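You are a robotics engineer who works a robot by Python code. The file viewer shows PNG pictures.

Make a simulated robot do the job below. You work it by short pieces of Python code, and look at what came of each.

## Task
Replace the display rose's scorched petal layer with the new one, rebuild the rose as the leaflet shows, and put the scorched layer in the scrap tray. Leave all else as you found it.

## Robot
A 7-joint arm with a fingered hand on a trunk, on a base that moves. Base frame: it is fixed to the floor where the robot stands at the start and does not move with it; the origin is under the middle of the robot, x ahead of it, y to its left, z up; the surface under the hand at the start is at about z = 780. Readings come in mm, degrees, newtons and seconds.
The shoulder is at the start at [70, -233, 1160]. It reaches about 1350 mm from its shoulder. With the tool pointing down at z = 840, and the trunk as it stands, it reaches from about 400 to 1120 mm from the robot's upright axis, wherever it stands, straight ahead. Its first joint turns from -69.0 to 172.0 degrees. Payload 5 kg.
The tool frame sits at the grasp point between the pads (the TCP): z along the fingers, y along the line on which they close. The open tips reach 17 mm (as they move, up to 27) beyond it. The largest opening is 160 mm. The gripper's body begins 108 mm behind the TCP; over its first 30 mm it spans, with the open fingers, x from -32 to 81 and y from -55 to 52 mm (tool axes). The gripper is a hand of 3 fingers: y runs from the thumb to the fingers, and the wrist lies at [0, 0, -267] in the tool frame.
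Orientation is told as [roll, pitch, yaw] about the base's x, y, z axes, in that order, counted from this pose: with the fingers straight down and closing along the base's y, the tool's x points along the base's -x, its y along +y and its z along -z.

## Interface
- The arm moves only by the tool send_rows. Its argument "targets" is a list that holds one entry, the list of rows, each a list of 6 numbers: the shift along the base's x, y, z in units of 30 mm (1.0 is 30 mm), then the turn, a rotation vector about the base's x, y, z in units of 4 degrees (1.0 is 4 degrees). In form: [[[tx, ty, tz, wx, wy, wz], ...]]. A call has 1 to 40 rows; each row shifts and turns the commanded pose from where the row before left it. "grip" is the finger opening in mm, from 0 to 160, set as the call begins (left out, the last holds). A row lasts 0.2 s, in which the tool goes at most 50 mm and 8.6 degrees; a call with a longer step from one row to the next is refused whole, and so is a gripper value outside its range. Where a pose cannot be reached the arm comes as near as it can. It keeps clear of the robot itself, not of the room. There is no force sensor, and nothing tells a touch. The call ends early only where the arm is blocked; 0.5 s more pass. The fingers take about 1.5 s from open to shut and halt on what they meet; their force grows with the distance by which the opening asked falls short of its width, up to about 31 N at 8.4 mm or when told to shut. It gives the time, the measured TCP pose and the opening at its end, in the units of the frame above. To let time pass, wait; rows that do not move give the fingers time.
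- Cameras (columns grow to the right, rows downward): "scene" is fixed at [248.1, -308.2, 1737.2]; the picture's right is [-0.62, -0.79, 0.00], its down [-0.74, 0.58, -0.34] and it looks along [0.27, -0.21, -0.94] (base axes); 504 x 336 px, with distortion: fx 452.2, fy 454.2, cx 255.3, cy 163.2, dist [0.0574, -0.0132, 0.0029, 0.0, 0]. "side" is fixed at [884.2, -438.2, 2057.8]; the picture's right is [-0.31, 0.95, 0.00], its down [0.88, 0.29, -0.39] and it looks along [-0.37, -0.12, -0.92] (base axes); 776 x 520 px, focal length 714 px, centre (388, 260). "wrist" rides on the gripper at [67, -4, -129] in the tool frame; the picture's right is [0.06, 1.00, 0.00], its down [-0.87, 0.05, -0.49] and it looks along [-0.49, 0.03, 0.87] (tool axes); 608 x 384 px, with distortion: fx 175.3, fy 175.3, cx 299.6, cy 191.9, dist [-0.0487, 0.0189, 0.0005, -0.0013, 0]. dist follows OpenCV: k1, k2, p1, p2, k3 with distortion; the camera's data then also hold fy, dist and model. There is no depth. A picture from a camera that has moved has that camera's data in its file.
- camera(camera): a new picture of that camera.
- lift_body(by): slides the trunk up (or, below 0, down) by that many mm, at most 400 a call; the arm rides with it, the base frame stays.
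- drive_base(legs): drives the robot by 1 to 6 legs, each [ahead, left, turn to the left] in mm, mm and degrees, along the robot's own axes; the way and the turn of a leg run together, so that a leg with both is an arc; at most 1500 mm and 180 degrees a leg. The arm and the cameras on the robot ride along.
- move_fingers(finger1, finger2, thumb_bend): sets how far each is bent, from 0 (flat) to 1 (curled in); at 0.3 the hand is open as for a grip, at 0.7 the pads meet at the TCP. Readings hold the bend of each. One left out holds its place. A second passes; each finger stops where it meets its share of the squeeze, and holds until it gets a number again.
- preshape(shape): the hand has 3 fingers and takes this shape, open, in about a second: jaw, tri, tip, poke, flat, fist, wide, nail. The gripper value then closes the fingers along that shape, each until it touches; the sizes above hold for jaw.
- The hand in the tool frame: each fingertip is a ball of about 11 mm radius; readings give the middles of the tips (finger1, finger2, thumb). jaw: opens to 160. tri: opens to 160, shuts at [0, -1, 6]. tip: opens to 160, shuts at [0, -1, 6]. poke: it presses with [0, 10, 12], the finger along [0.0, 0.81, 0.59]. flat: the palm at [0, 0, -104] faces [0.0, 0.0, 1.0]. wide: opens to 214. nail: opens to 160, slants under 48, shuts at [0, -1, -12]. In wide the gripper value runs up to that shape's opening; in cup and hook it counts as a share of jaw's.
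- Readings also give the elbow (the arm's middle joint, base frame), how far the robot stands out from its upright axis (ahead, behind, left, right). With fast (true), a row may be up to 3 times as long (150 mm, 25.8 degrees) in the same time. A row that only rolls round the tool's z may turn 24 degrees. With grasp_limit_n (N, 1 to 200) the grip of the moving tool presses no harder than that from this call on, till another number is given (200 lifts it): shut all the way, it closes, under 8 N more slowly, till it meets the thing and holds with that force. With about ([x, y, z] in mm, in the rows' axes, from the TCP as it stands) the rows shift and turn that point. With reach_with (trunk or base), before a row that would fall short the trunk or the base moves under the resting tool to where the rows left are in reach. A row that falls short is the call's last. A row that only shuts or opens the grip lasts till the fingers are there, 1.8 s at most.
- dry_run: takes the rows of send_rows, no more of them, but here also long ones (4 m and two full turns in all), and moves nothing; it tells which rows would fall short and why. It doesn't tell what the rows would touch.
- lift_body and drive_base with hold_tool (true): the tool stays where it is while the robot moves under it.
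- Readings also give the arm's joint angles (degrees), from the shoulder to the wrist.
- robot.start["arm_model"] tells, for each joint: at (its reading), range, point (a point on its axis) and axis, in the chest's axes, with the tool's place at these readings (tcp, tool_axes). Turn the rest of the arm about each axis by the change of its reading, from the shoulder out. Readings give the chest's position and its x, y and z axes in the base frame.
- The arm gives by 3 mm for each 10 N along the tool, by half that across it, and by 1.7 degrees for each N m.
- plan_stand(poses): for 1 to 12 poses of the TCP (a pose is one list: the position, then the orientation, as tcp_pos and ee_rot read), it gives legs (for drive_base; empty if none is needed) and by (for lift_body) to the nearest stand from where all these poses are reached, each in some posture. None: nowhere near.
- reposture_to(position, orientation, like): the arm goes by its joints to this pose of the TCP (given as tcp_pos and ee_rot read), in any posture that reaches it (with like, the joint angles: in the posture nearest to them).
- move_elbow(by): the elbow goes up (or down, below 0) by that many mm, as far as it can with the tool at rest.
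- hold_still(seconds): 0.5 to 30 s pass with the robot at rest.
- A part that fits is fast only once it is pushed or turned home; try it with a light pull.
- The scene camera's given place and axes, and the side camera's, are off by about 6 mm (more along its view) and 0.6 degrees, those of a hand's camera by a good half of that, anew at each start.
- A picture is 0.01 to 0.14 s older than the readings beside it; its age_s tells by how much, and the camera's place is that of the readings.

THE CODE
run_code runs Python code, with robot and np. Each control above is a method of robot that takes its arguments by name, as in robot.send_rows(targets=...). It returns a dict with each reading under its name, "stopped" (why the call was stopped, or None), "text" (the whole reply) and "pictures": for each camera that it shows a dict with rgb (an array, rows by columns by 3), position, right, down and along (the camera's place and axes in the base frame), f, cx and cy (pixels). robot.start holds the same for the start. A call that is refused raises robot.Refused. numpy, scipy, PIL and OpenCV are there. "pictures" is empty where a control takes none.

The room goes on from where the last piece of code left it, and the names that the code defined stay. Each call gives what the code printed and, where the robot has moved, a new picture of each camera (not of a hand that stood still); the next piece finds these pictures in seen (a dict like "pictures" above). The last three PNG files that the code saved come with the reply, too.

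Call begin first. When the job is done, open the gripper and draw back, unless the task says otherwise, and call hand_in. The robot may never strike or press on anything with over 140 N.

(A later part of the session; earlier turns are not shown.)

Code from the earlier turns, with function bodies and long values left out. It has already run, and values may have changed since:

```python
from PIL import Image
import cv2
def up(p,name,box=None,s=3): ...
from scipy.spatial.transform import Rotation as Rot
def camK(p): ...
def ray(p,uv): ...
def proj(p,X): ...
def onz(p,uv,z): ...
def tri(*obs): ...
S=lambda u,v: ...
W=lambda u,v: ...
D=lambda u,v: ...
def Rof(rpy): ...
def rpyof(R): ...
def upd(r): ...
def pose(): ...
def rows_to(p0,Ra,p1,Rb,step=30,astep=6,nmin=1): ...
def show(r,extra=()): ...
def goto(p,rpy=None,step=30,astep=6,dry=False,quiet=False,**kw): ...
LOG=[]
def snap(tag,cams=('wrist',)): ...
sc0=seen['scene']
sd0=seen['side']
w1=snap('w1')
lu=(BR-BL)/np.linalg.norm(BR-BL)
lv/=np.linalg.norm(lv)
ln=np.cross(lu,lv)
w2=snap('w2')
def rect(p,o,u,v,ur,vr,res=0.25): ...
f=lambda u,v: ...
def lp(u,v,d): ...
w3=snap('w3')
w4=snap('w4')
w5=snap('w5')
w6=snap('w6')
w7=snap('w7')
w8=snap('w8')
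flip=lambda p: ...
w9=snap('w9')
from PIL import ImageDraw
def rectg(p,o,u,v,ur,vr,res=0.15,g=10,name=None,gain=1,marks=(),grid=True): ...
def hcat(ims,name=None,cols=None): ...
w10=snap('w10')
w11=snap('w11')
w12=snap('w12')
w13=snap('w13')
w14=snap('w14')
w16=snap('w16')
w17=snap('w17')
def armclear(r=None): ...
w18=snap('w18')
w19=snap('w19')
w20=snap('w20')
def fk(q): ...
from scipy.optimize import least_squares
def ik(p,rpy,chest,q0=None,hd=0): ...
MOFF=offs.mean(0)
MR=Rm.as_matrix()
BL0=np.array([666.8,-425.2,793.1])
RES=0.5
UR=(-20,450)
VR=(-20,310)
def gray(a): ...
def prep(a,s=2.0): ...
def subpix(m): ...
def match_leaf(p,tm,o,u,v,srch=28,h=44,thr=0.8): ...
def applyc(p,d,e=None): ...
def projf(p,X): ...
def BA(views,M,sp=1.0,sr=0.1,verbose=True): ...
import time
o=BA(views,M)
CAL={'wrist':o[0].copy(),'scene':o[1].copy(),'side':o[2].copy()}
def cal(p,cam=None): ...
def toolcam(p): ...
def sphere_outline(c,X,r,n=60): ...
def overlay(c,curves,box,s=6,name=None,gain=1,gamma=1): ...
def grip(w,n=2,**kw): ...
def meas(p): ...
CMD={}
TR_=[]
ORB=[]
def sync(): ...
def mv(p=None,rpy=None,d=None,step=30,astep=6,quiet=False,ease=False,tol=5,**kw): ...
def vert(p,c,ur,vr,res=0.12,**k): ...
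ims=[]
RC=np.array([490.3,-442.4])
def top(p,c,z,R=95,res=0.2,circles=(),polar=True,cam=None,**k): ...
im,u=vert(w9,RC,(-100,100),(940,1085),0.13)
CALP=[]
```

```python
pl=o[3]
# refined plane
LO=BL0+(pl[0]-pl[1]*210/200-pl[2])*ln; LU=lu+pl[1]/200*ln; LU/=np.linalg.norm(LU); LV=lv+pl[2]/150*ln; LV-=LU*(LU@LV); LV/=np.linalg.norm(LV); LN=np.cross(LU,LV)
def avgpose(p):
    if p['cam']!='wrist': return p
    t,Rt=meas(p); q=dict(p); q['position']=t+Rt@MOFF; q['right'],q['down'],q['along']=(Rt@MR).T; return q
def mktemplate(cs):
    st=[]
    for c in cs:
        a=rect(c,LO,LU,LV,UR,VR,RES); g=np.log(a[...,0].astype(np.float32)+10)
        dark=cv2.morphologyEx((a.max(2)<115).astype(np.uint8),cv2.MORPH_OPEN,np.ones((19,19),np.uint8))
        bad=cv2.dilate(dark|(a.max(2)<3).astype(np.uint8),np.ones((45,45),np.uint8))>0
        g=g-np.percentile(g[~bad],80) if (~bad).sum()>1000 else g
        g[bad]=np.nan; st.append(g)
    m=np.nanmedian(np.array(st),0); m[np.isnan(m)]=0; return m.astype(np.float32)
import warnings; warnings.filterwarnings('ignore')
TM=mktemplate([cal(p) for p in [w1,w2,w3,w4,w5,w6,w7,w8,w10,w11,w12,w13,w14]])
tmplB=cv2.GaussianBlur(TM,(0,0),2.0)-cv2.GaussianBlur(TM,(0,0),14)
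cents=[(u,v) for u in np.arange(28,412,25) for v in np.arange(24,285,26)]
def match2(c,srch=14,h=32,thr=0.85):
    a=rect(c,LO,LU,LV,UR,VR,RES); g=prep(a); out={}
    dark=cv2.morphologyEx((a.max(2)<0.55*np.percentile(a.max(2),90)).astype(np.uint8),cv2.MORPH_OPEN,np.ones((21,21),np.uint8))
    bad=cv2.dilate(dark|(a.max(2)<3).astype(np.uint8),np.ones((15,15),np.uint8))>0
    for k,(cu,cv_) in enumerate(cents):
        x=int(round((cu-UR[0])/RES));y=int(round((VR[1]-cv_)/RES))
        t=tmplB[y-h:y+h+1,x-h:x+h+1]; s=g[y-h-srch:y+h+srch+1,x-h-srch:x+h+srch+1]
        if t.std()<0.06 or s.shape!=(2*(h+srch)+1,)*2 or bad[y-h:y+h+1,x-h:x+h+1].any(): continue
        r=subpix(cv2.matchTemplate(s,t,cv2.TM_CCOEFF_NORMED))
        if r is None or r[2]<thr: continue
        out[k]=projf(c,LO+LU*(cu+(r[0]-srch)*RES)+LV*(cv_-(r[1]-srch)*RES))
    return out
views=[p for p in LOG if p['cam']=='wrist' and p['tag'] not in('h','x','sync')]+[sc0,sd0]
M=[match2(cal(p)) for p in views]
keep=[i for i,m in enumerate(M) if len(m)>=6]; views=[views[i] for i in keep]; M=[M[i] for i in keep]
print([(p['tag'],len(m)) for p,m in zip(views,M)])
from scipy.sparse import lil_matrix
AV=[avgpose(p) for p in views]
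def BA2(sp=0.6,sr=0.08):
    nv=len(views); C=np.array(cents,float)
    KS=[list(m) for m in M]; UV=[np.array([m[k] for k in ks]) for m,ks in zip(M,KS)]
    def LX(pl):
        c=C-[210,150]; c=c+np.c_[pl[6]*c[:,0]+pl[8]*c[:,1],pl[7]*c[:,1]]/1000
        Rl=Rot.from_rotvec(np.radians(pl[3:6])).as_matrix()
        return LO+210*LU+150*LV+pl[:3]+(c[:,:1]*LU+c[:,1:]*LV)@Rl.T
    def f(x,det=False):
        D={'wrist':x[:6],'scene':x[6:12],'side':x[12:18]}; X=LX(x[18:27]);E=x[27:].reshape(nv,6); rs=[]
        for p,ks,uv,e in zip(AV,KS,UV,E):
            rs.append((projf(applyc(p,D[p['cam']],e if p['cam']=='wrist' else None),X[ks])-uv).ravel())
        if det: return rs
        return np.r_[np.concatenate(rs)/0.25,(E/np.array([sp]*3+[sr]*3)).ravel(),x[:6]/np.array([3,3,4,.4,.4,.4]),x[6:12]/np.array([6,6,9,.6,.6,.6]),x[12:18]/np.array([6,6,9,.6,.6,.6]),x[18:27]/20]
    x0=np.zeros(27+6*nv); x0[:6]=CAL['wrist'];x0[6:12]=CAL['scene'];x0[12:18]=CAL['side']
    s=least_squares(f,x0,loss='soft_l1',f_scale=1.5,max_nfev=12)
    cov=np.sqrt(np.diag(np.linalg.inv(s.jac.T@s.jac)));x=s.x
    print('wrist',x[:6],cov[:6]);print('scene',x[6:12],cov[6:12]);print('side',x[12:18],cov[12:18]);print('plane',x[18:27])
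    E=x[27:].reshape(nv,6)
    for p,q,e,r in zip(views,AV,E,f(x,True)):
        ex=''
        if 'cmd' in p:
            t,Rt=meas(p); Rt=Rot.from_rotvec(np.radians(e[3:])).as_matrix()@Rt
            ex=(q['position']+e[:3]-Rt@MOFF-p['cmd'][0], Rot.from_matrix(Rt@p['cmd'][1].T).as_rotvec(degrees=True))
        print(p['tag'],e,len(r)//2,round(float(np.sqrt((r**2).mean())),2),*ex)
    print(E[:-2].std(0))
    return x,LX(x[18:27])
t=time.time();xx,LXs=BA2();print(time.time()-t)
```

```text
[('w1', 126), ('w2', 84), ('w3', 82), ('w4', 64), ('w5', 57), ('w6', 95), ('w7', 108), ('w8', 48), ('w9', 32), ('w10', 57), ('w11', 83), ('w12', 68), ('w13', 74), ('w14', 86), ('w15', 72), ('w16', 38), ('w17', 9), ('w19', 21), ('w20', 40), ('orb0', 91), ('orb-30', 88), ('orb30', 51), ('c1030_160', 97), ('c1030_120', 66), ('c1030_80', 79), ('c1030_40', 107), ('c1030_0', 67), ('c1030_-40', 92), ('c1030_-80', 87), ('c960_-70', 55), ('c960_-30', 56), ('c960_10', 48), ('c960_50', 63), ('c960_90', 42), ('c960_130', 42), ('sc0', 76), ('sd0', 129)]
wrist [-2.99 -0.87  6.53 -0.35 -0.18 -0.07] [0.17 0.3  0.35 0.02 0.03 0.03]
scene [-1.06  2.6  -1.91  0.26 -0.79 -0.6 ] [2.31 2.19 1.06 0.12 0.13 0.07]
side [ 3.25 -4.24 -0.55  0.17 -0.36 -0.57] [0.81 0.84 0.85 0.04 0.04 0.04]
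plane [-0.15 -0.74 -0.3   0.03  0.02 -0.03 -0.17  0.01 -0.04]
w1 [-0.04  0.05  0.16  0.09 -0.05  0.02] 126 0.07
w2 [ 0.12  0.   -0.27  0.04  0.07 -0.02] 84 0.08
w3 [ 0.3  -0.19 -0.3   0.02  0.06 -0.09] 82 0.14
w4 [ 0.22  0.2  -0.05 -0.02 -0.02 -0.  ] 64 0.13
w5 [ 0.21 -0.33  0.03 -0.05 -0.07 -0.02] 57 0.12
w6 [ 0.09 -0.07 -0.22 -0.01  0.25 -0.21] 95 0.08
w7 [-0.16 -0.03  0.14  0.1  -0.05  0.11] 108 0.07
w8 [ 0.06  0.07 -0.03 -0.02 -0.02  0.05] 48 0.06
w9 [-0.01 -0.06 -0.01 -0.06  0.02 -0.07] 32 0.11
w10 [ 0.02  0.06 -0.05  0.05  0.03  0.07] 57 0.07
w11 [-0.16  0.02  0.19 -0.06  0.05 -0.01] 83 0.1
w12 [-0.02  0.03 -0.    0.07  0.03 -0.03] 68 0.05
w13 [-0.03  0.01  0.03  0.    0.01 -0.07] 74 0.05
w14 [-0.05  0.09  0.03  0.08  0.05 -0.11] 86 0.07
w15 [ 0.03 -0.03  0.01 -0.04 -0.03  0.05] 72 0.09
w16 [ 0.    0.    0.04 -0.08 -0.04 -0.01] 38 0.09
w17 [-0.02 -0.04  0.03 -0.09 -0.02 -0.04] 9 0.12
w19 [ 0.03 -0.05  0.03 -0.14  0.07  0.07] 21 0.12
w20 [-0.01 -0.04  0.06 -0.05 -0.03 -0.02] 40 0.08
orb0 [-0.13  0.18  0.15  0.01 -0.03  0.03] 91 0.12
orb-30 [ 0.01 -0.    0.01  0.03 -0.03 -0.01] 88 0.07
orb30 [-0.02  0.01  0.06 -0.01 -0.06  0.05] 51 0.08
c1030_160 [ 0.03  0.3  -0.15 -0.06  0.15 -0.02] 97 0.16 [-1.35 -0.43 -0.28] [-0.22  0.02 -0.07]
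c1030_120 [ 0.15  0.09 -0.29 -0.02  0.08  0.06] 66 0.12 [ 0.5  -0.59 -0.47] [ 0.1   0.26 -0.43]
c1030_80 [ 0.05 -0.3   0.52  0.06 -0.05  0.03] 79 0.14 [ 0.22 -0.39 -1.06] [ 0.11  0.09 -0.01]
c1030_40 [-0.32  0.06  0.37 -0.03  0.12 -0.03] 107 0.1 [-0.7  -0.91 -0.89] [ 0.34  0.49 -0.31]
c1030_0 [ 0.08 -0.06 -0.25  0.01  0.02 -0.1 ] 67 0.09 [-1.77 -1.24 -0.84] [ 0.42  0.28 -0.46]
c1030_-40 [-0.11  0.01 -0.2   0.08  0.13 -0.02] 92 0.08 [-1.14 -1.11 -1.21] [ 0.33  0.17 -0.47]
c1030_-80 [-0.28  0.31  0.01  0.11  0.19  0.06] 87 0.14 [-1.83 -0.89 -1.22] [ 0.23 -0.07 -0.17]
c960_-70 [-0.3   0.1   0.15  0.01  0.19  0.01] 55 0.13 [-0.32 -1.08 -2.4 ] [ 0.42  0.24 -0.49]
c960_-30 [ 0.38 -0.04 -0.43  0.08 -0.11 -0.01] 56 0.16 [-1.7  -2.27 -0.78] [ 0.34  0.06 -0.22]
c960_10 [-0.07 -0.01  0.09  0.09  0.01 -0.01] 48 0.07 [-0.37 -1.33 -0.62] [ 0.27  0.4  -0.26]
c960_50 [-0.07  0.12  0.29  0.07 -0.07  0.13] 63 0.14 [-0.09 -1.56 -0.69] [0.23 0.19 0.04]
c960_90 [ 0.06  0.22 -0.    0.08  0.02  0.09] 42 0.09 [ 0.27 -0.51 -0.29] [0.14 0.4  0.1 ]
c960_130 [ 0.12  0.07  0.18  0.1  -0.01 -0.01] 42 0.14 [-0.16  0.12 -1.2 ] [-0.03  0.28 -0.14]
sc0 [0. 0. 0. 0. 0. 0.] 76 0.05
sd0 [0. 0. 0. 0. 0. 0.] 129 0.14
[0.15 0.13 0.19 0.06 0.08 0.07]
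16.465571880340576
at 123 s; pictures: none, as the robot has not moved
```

```python
def gn(f,x0,it=6,robust=None,eps=1e-4):
    x=x0.copy()
    for _ in range(it):
        r=f(x); J=np.stack([(f(x+eps*e)-r)/eps for e in np.eye(len(x))],1)
        w=np.ones(len(r))
        if robust: w[:robust[0]]=1/(1+(r[:robust[0]]/robust[1])**2)
        H=J.T@(J*w[:,None]); dx=-np.linalg.solve(H,J.T@(w*r)); x+=dx
    return x,np.linalg.inv(H)
def BA2(sp=0.6,sr=0.08):
    nv=len(views); C=np.array(cents,float)
    KS=[list(m) for m in M]; UV=[np.array([m[k] for k in ks]) for m,ks in zip(M,KS)]
    def LX(pl):
        c=C-[210,150]; c=c+np.c_[pl[6]*c[:,0]+pl[8]*c[:,1],pl[7]*c[:,1]]/1000
        Rl=Rot.from_rotvec(np.radians(pl[3:6])).as_matrix()
        return LO+210*LU+150*LV+pl[:3]+(c[:,:1]*LU+c[:,1:]*LV)@Rl.T
    def f(x,det=False):
        D={'wrist':x[:6],'scene':x[6:12],'side':x[12:18]}; X=LX(x[18:27]);E=x[27:].reshape(nv,6); rs=[]
        for p,ks,uv,e in zip(AV,KS,UV,E):
            rs.append((projf(applyc(p,D[p['cam']],e if p['cam']=='wrist' else None),X[ks])-uv).ravel())
        if det: return rs
        return np.r_[np.concatenate(rs)/0.2,(E/np.array([sp]*3+[sr]*3)).ravel(),x[:6]/np.array([3,3,4,.4,.4,.4]),x[6:12]/np.array([6,6,9,.6,.6,.6]),x[12:18]/np.array([6,6,9,.6,.6,.6]),x[18:27]/20]
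    x,Cv=gn(f,xx,5,(sum(2*len(k) for k in KS),1.5)); cov=np.sqrt(np.diag(Cv))
    print('wrist',x[:6],cov[:6]);print('scene',x[6:12],cov[6:12]);print('side',x[12:18],cov[12:18]);print('plane',x[18:27])
    E=x[27:].reshape(nv,6)
    for p,q,e,r in zip(views,AV,E,f(x,True)):
        ex=''
        if 'cmd' in p:
            t,Rt=meas(p); Rt=Rot.from_rotvec(np.radians(e[3:])).as_matrix()@Rt
            ex=(q['position']+e[:3]-Rt@MOFF-p['cmd'][0], Rot.from_matrix(Rt@p['cmd'][1].T).as_rotvec(degrees=True))
        print(p['tag'],e,len(r)//2,round(float(np.sqrt((r**2).mean())),2),*ex)
    print(E[:-2].std(0))
    return x,LX(x[18:27])
xx,LXs=BA2()
```

```text
wrist [-3.33 -1.06  6.59 -0.32 -0.25 -0.04] [0.16 0.28 0.33 0.02 0.03 0.03]
scene [-1.92  1.47 -1.41  0.31 -0.85 -0.54] [1.88 1.78 0.92 0.1  0.1  0.06]
side [ 2.26 -5.1  -0.13  0.22 -0.38 -0.49] [0.66 0.68 0.78 0.03 0.03 0.04]
plane [ 0.06 -0.8  -0.45  0.03 -0.02  0.03 -0.11 -0.07 -0.1 ]
w1 [ 0.26  0.63  0.6   0.02 -0.   -0.03] 126 0.06
w2 [ 0.2   0.07 -0.57  0.03 -0.01 -0.02] 84 0.07
w3 [ 0.58 -0.21 -0.55  0.06 -0.   -0.07] 82 0.14
w4 [ 0.57  0.31 -0.15 -0.   -0.04 -0.01] 64 0.13
w5 [ 0.49 -0.48  0.24 -0.01 -0.01  0.02] 57 0.1
w6 [-0.04 -0.72 -1.2   0.03  0.07 -0.11] 95 0.06
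w7 [-0.42  0.26  0.47  0.04 -0.04  0.05] 108 0.06
w8 [ 0.28 -0.17 -0.23 -0.03 -0.02  0.06] 48 0.05
w9 [-0.21 -0.76 -0.14 -0.05 -0.   -0.03] 32 0.09
w10 [-0.17  0.06 -0.22  0.01 -0.01  0.04] 57 0.08
w11 [-0.9   0.02  0.47 -0.08 -0.   -0.  ] 83 0.07
w12 [-0.2   0.26 -0.23  0.02  0.   -0.05] 68 0.05
w13 [-0.22 -0.04  0.08 -0.02  0.01 -0.05] 74 0.05
w14 [-0.45  0.4  -0.07  0.03  0.01 -0.11] 86 0.07
w15 [ 0.47 -0.31  0.06 -0.05  0.01  0.01] 72 0.08
w16 [-0.05  0.08  0.31 -0.08 -0.01 -0.02] 38 0.08
w17 [-0.17 -0.66  0.25 -0.03 -0.   -0.01] 9 0.09
w19 [ 0.2  -0.54  0.37 -0.08  0.08  0.04] 21 0.09
w20 [ 0.01 -0.27  0.59 -0.01  0.04 -0.01] 40 0.06
orb0 [-0.51  0.86  0.73 -0.02  0.01 -0.02] 91 0.06
orb-30 [ 0.11 -0.13  0.17  0.03  0.   -0.02] 88 0.07
orb30 [-0.28  0.02  0.37 -0.05 -0.03  0.02] 51 0.07
c1030_160 [-0.01  0.32 -0.2  -0.1   0.1  -0.02] 97 0.15 [-1.28 -0.5  -0.39] [-0.26 -0.03 -0.08]
c1030_120 [ 0.18 -0.16 -0.39  0.01  0.05  0.1 ] 66 0.1 [ 0.56 -0.8  -0.55] [ 0.13  0.23 -0.39]
c1030_80 [ 0.4  -0.56  0.77  0.08  0.01  0.07] 79 0.09 [ 0.39 -0.59 -0.79] [0.13 0.15 0.04]
c1030_40 [-0.63  0.63  0.32 -0.14  0.02 -0.07] 107 0.08 [-0.75 -0.62 -0.93] [ 0.23  0.38 -0.36]
c1030_0 [ 0.28 -0.1  -0.62  0.   -0.02 -0.06] 67 0.07 [-1.46 -1.28 -1.15] [ 0.41  0.23 -0.43]
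c1030_-40 [-0.33  0.02 -0.66  0.06 -0.   -0.  ] 92 0.06 [-1.05 -1.14 -1.52] [ 0.3   0.03 -0.45]
c1030_-80 [-0.65  0.63 -0.51  0.02  0.01  0.02] 87 0.1 [-1.83 -0.78 -1.59] [ 0.15 -0.25 -0.21]
c960_-70 [-0.75 -0.19 -0.37  0.01 -0.03  0.06] 55 0.1 [-0.23 -1.34 -2.83] [ 0.43  0.02 -0.45]
c960_-30 [ 1.26 -0.22 -0.83  0.07 -0.08 -0.02] 56 0.09 [-0.9  -2.49 -1.21] [ 0.33  0.09 -0.23]
c960_10 [ 0.04 -0.05  0.08  0.06 -0.01  0.01] 48 0.06 [-0.23 -1.39 -0.61] [ 0.24  0.38 -0.24]
c960_50 [ 0.08  0.69  0.62 -0.04 -0.03  0.08] 63 0.11 [ 0.04 -1.28 -0.49] [ 0.11  0.23 -0.01]
c960_90 [0.21 0.42 0.1  0.01 0.04 0.07] 42 0.07 [ 0.41 -0.47 -0.26] [0.07 0.41 0.07]
c960_130 [ 0.39 -0.12  0.29  0.09  0.04  0.03] 42 0.13 [-0.02 -0.13 -1.06] [-0.05  0.33 -0.1 ]
sc0 [0. 0. 0. 0. 0. 0.] 76 0.05
sd0 [0. 0. 0. 0. 0. 0.] 129 0.14
[0.43 0.41 0.47 0.05 0.03 0.05]
at 123 s; pictures: none, as the robot has not moved
```

```python
CAL={'wrist':xx[:6].copy(),'scene':xx[6:12].copy(),'side':xx[12:18].copy()}
pl=xx[18:27]; Rl=Rot.from_rotvec(np.radians(pl[3:6])).as_matrix()
cen=LO+210*LU+150*LV+pl[:3]; LU=Rl@LU; LV=Rl@LV; LO=cen-210*LU-150*LV; LN=np.cross(LU,LV)
LXs=LO+np.array(cents)[:,:1]*LU+np.array(cents)[:,1:]*LV
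def cal(p,cam=None):
    if p.get('cald'): return p
    cam=cam or p['cam']
    if cam!='wrist':
        q=applyc(p,CAL[cam]); q['cald']=True; return q
    if '_c' in p: return p['_c']
    a=avgpose(p); q=applyc(a,CAL['wrist']); m=match2(q); e=np.zeros(6)
    if len(m)>=5:
        ks=list(m);uv=np.array([m[k] for k in ks])
        f=lambda e:np.r_[(projf(applyc(a,CAL['wrist'],e),LXs[ks])-uv).ravel()/0.2,e/np.array([.5]*3+[.05]*3)]
        e,_=gn(f,e,4,(2*len(ks),1.5)); q=applyc(a,CAL['wrist'],e)
    q['cald']=True;q['nm']=len(m);q['e']=e
    t,Rt=meas(p); Rt=Rot.from_rotvec(np.radians(e[3:])).as_matrix()@Rt
    q['T']=a['position']+e[:3]-Rt@MOFF; q['Rt']=Rt
    p['_c']=q; return q
tc=toolcam(w17);print(tc['position'])
ims=[]
for p in [ORB[0],ORB[2],ORB[3],ORB[4]]:
    im,u=vert(p,RC,(-20,20),(1005,1080),0.1,g=5); ims.append(im); print(u,cal(p)['nm'])
hcat(ims,'a.png',4)
hcat([top(w13,RC,1058,40,0.1,circles=(16,27)),top(w12,RC,1057,40,0.1,circles=(16,27))],'b.png')
```

```text
[  64.43   -6.09 -121.78]
[ 0.05 -1.    0.  ] 92
[ 0.88 -0.47  0.  ] 51
[0.99 0.13 0.  ] 0
[0.72 0.69 0.  ] 0
at 123 s; pictures: a.png, b.png
```

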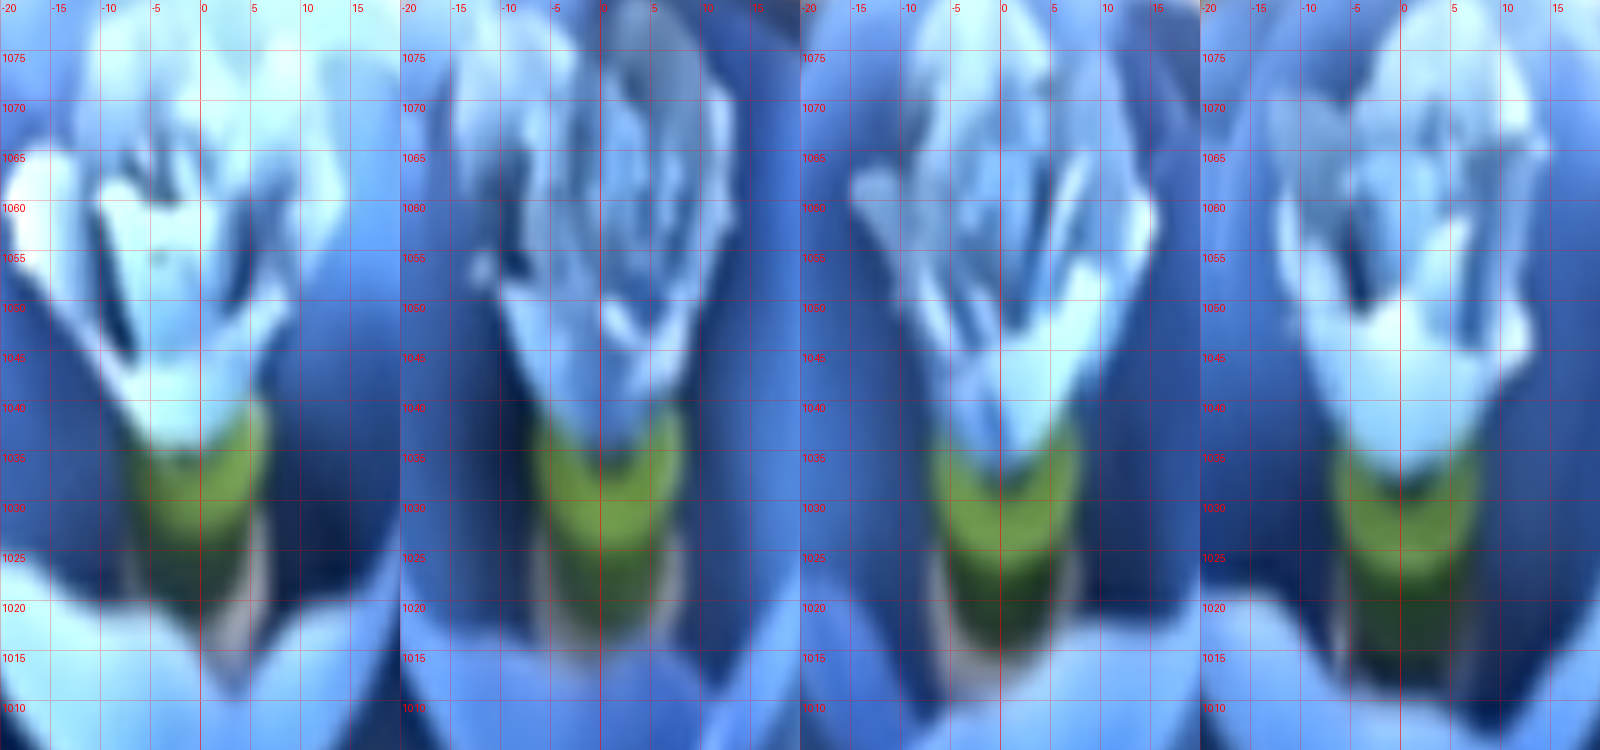

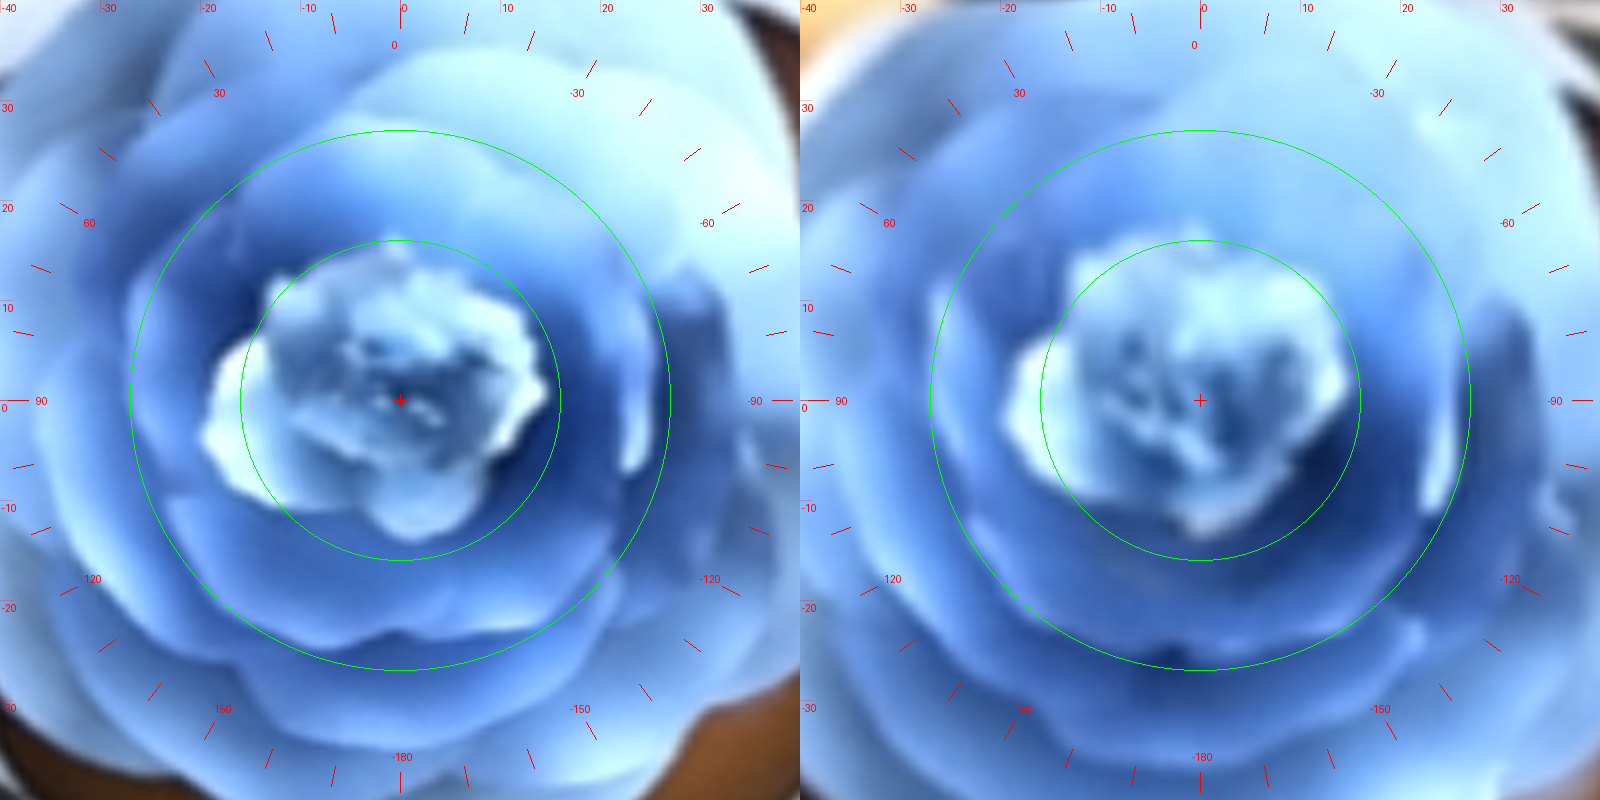

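```python
RC=np.array([491.0,-442.1])
mv([610,-650,1180],[0,0,40],grip=140)
mv([660,-230,1170],[0,0,-15])
SV=[]
for p_,yaw in [([708,-203,860],-15),([708,-203,842],-15),([700,-200,850],45),([690,-215,850],105),([603,-237,850],105),([603,-237,840],45),([603,-237,840],-15),([530,-233,835],-15),([530,-233,835],45)]:
    mv(p_,[0,0,yaw],astep=8); p=snap('sv%d'%len(SV)); SV.append(p); print(cal(p)['nm'],cal(p)['e'],armclear())
hcat([Image.fromarray(p['rgb']) for p in SV],'a.png',3)
```

```text
t 126.1 cmd [ 610. -650. 1180.] err [-0.3 -2.4  0.4] [ 0.29  0.12 -0.1 ] open 138.5 J [-7.7, 137.9, 3.1, 97.0, -74.6, 45.8, -21.7]
t 129.7 cmd [ 660. -230. 1170.] err [-0.2 -0.4 -0.4] [ 0.32  0.02 -0.2 ] open 138.5 J [-27.7, 146.9, 47.3, 111.3, -70.8, 44.8, 81.5]
t 132.3 cmd [ 708. -203.  860.] err [ 0.7 -0.2 -1.9] [ 0.34  0.11 -0.2 ] open 138.5 J [-55.1, 146.8, 47.3, 114.3, -58.7, 17.5, 90.2]
3 [0. 0. 0. 0. 0. 0.] 211
t 132.8 cmd [ 708. -203.  842.] err [-0.3 -1.  -2.3] [ 0.34  0.12 -0.1 ] open 138.5 J [-56.3, 147.1, 46.8, 114.1, -57.8, 16.2, 90.3]
1 [0. 0. 0. 0. 0. 0.] 199
t 135.0 cmd [ 700. -200.  850.] err [-1.   0.3 -0.6] [ 0.35  0.35 -0.3 ] open 138.5 J [-55.8, 146.7, 47.4, 115.2, -58.4, 16.6, 31.2]
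0 [0. 0. 0. 0. 0. 0.] 203
t 137.0 cmd [ 690. -215.  850.] err [-1.2 -1.1 -0.4] [ 0.09  0.44 -0.2 ] open 138.5 J [-52.9, 146.8, 43.4, 116.9, -55.6, 16.9, -28.8]
0 [0. 0. 0. 0. 0. 0.] 200
t 138.1 cmd [ 603. -237.  850.] err [-0.2 -0.7 -0.9] [ 0.19  0.05 -0.3 ] open 138.5 J [-49.7, 141.3, 42.5, 128.4, -56.5, 12.4, -24.2]
0 [0. 0. 0. 0. 0. 0.] 155
t 140.1 cmd [ 603. -237.  840.] err [-0.6  0.2 -0.1] [ 0.28  0.28 -0.3 ] open 138.5 J [-52.6, 139.8, 45.3, 128.2, -58.9, 11.2, 35.3]
0 [0. 0. 0. 0. 0. 0.] 145
t 142.3 cmd [ 603. -237.  840.] err [-1.6 -1.2 -0.6] [ 0.39 -0.1  -0.4 ] open 138.5 J [-54.3, 138.4, 47.8, 128.3, -61.0, 10.3, 95.1]
4 [0. 0. 0. 0. 0. 0.] 138
t 143.4 cmd [ 530. -233.  835.] err [-0.1 -0.8 -0.5] [ 0.36 -0.2  -0.3 ] open 138.5 J [-53.5, 136.5, 48.3, 137.6, -61.3, 6.7, 101.6]
1 [0. 0. 0. 0. 0. 0.] 123
t 145.5 cmd [ 530. -233.  835.] err [-0.6  0.3  0.1] [ 0.35  0.35 -0.3 ] open 138.5 J [-52.4, 137.3, 46.9, 137.4, -60.1, 7.5, 41.7]
0 [0. 0. 0. 0. 0. 0.] 127
at 145 s; pictures: scene, wrist, side, a.png
```

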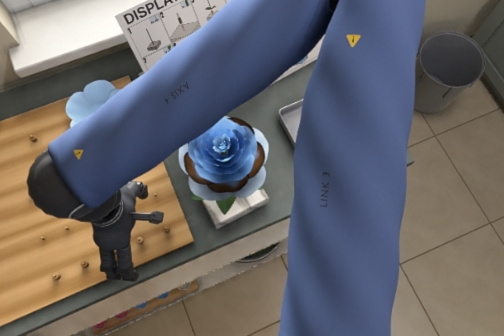

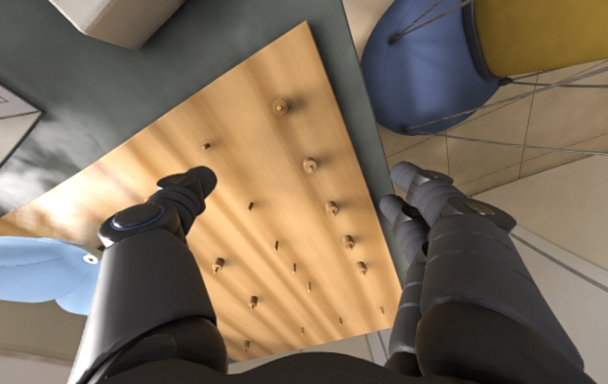

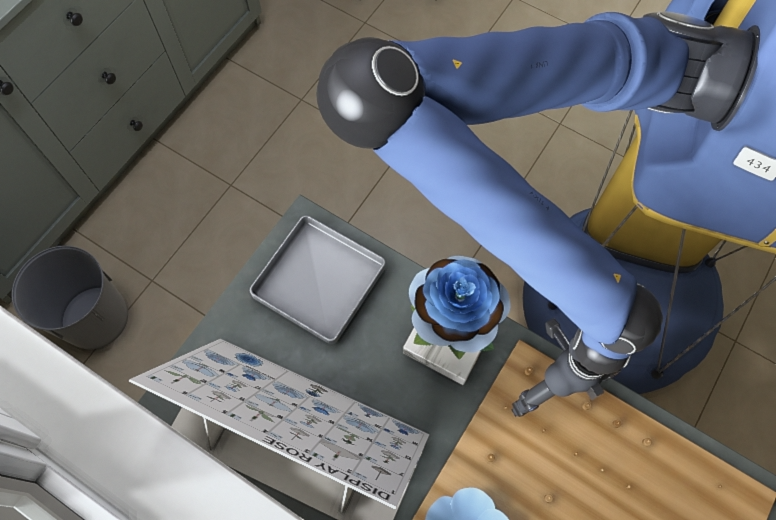

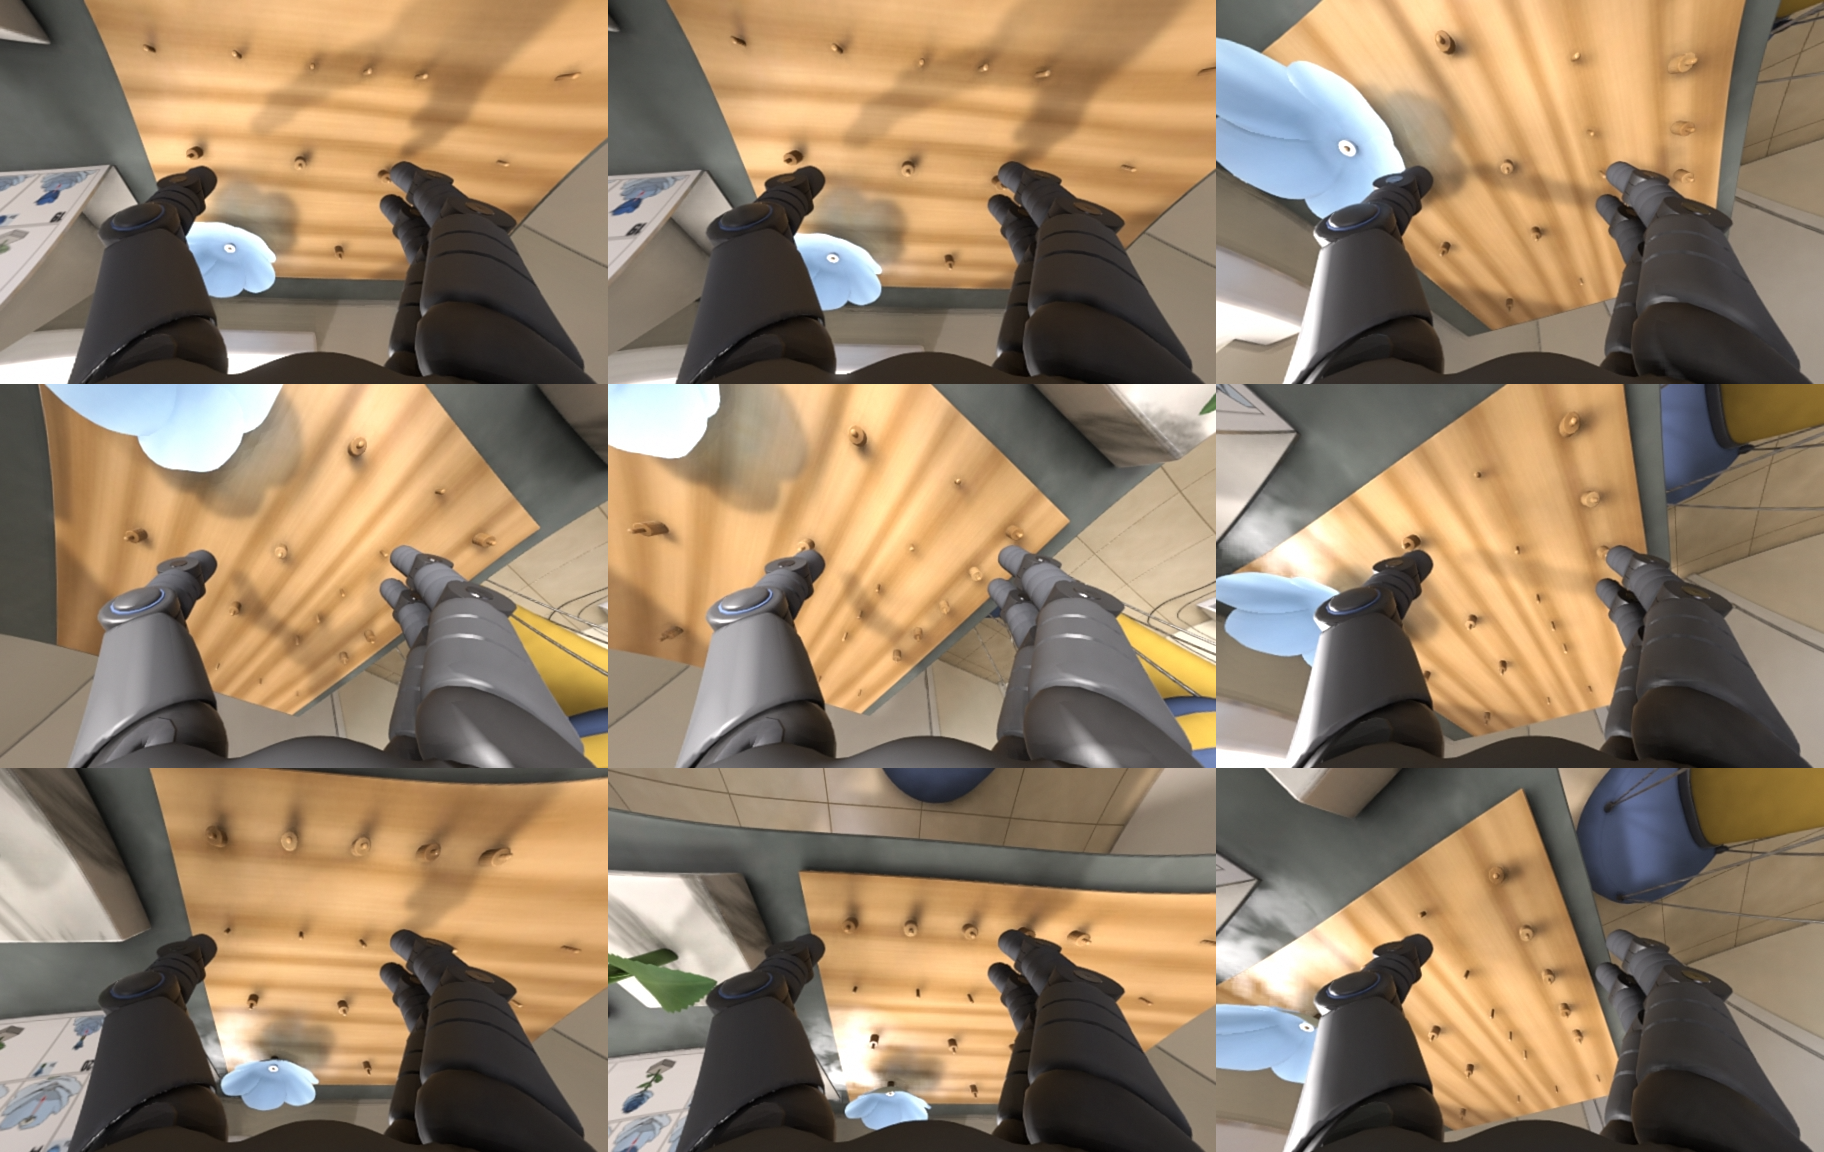

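```python
PEG={'P2':np.array([708.8,-203.]),'B2':np.array([603.,-237.]),'W3':np.array([537.5,-175.5]),'N':np.array([805.,-322.])}
def pegviews(k,ps,zr=(778,818),hw=14,res=0.1,name=None,cols=None):
    ims=[]
    for p in ps:
        im,u=vert(p,PEG[k],(-hw,hw),zr,res,g=5); c=cal(p)['position']; dh=np.linalg.norm(c[:2]-PEG[k])
        a=np.array(im).astype(float); lo,hi=np.percentile(a,0.5),np.percentile(a,99.5)
        im=Image.fromarray(np.clip((a-lo)/(hi-lo)*255,0,255).astype(np.uint8))
        ImageDraw.Draw(im).text((30,im.height-14),'%s u=(%.2f,%.2f) el=%.0f'%(p['tag'],u[0],u[1],np.degrees(np.arctan2(c[2]-800,dh))),fill=(0,0,255)); ims.append(im)
    return hcat(ims,name,cols)
pegviews('P2',[w18,w19,SV[0],SV[1],SV[2],SV[3],SV[5],SV[6],SV[7],SV[8]],(770,820),16,0.09,name='a.png',cols=5)
pegviews('B2',[w19,SV[3],SV[4],SV[5],SV[6],SV[7],SV[8],SV[0]],(770,815),name='b.png',cols=4,res=0.08)
```

```text
at 145 s; pictures: a.png, b.png
```

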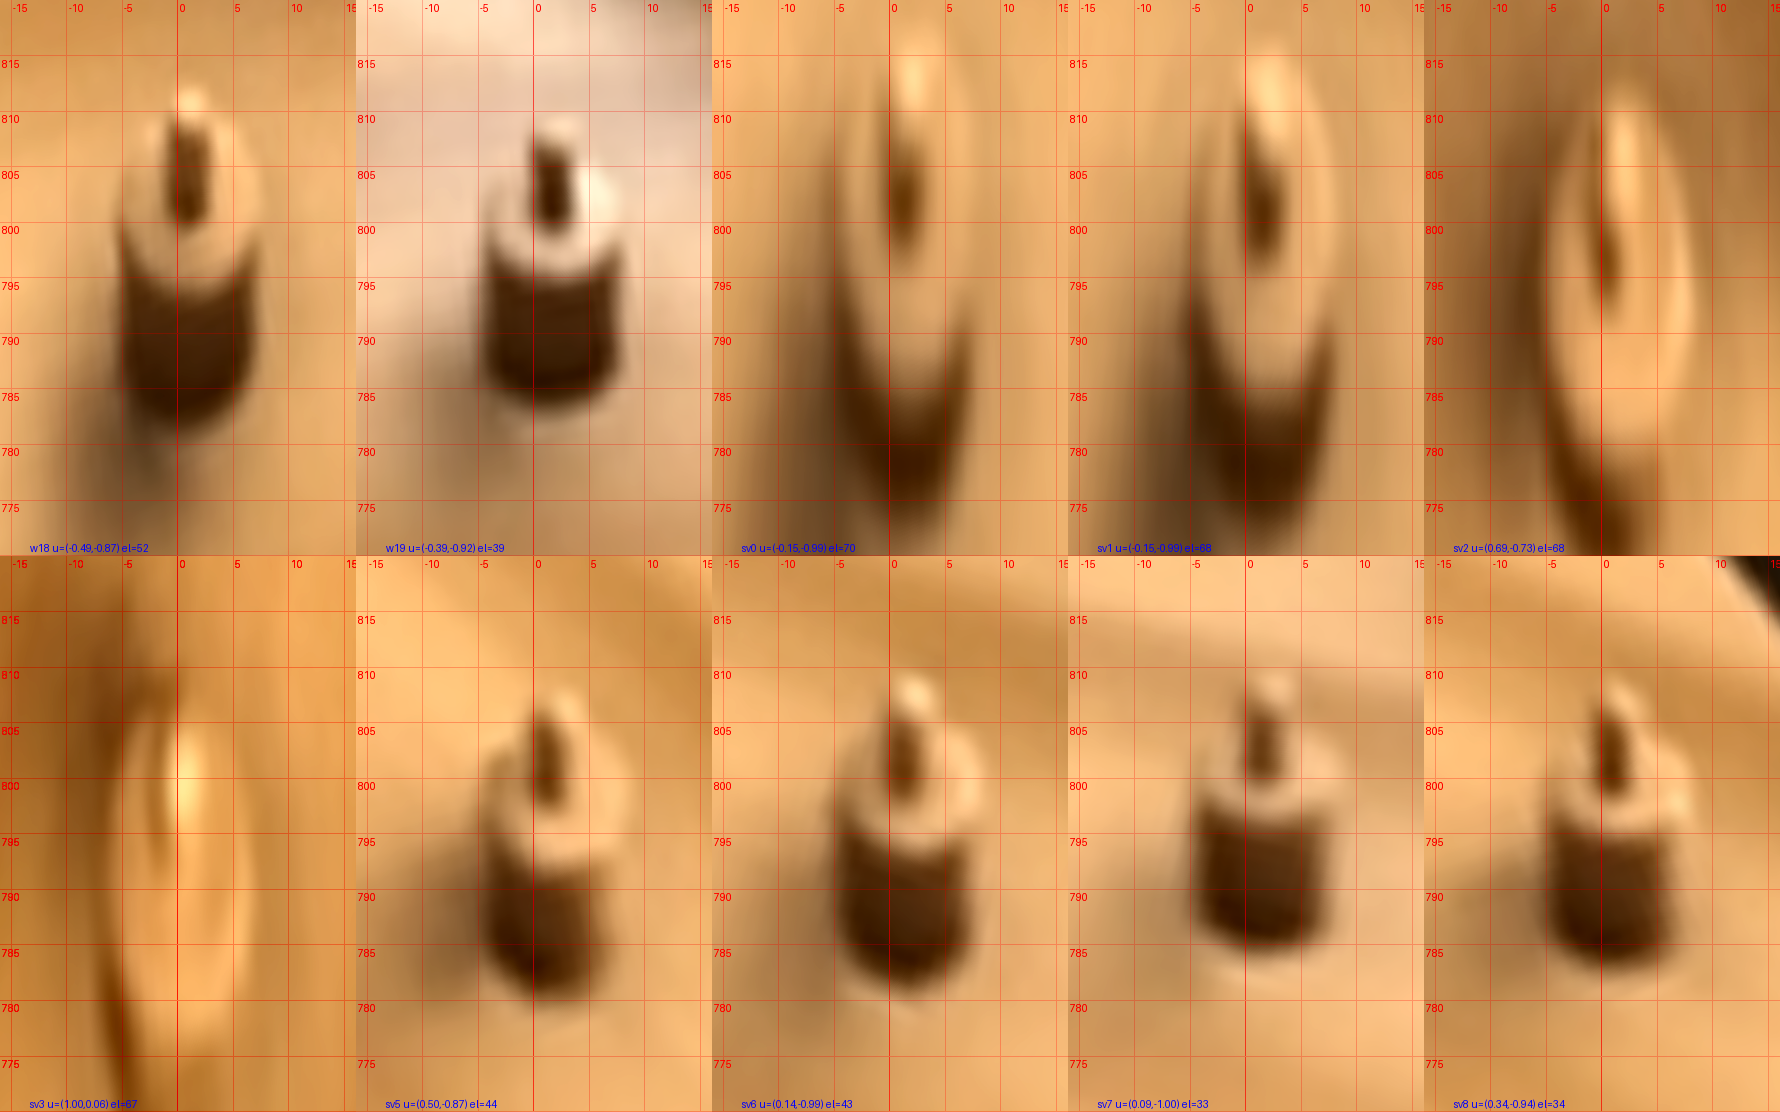

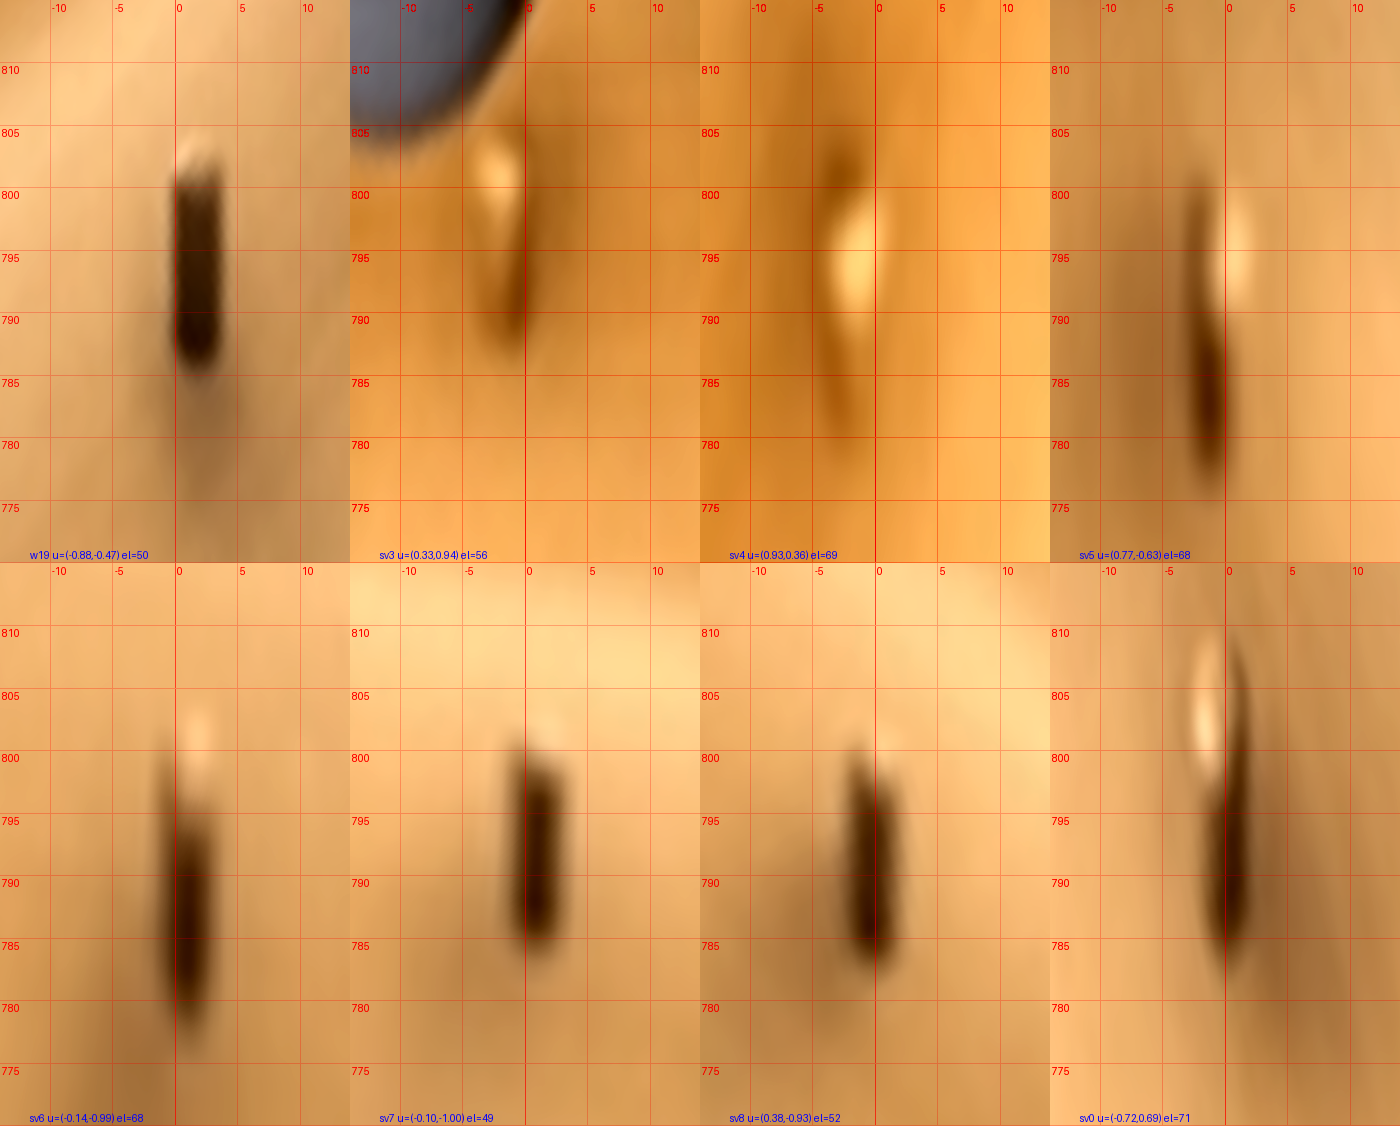

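```python
PEG['P2']=np.array([709.0,-204.55]);PEG['B2']=np.array([601.5,-237.85])
pegviews('W3',[SV[2],SV[3],SV[4],SV[5],SV[6],SV[7],SV[8],w20],(775,825),name='a.png',cols=4,res=0.08)
obs=[]
for p,uv in [(SV[0],(230,248)),(SV[1],(225,258)),(SV[2],(131,148)),(SV[6],(273,301)),(w17,(226,244)),(w20,(255,207))]:
    g=p['rgb'][...,0].astype(float); x,y=uv
    obs.append((cal(p),uv))
X,e=tri(*obs);print(X,e)
PEG['N']=X[:2]
hcat([rectg(cal(p),X,[0,-1,0],[1,0,0],(-15,15),(-15,15),0.07,g=5) for p,_ in [(SV[0],0),(SV[1],0),(SV[2],0),(SV[6],0),(w17,0),(w20,0),(w16,0),(w18,0)]],'b.png',4)
```

```text
[ 807.76 -324.7   804.97] [0.9, 0.9, 0.4, 0.9, 0.3, 1.2]
at 145 s; pictures: a.png, b.png
```

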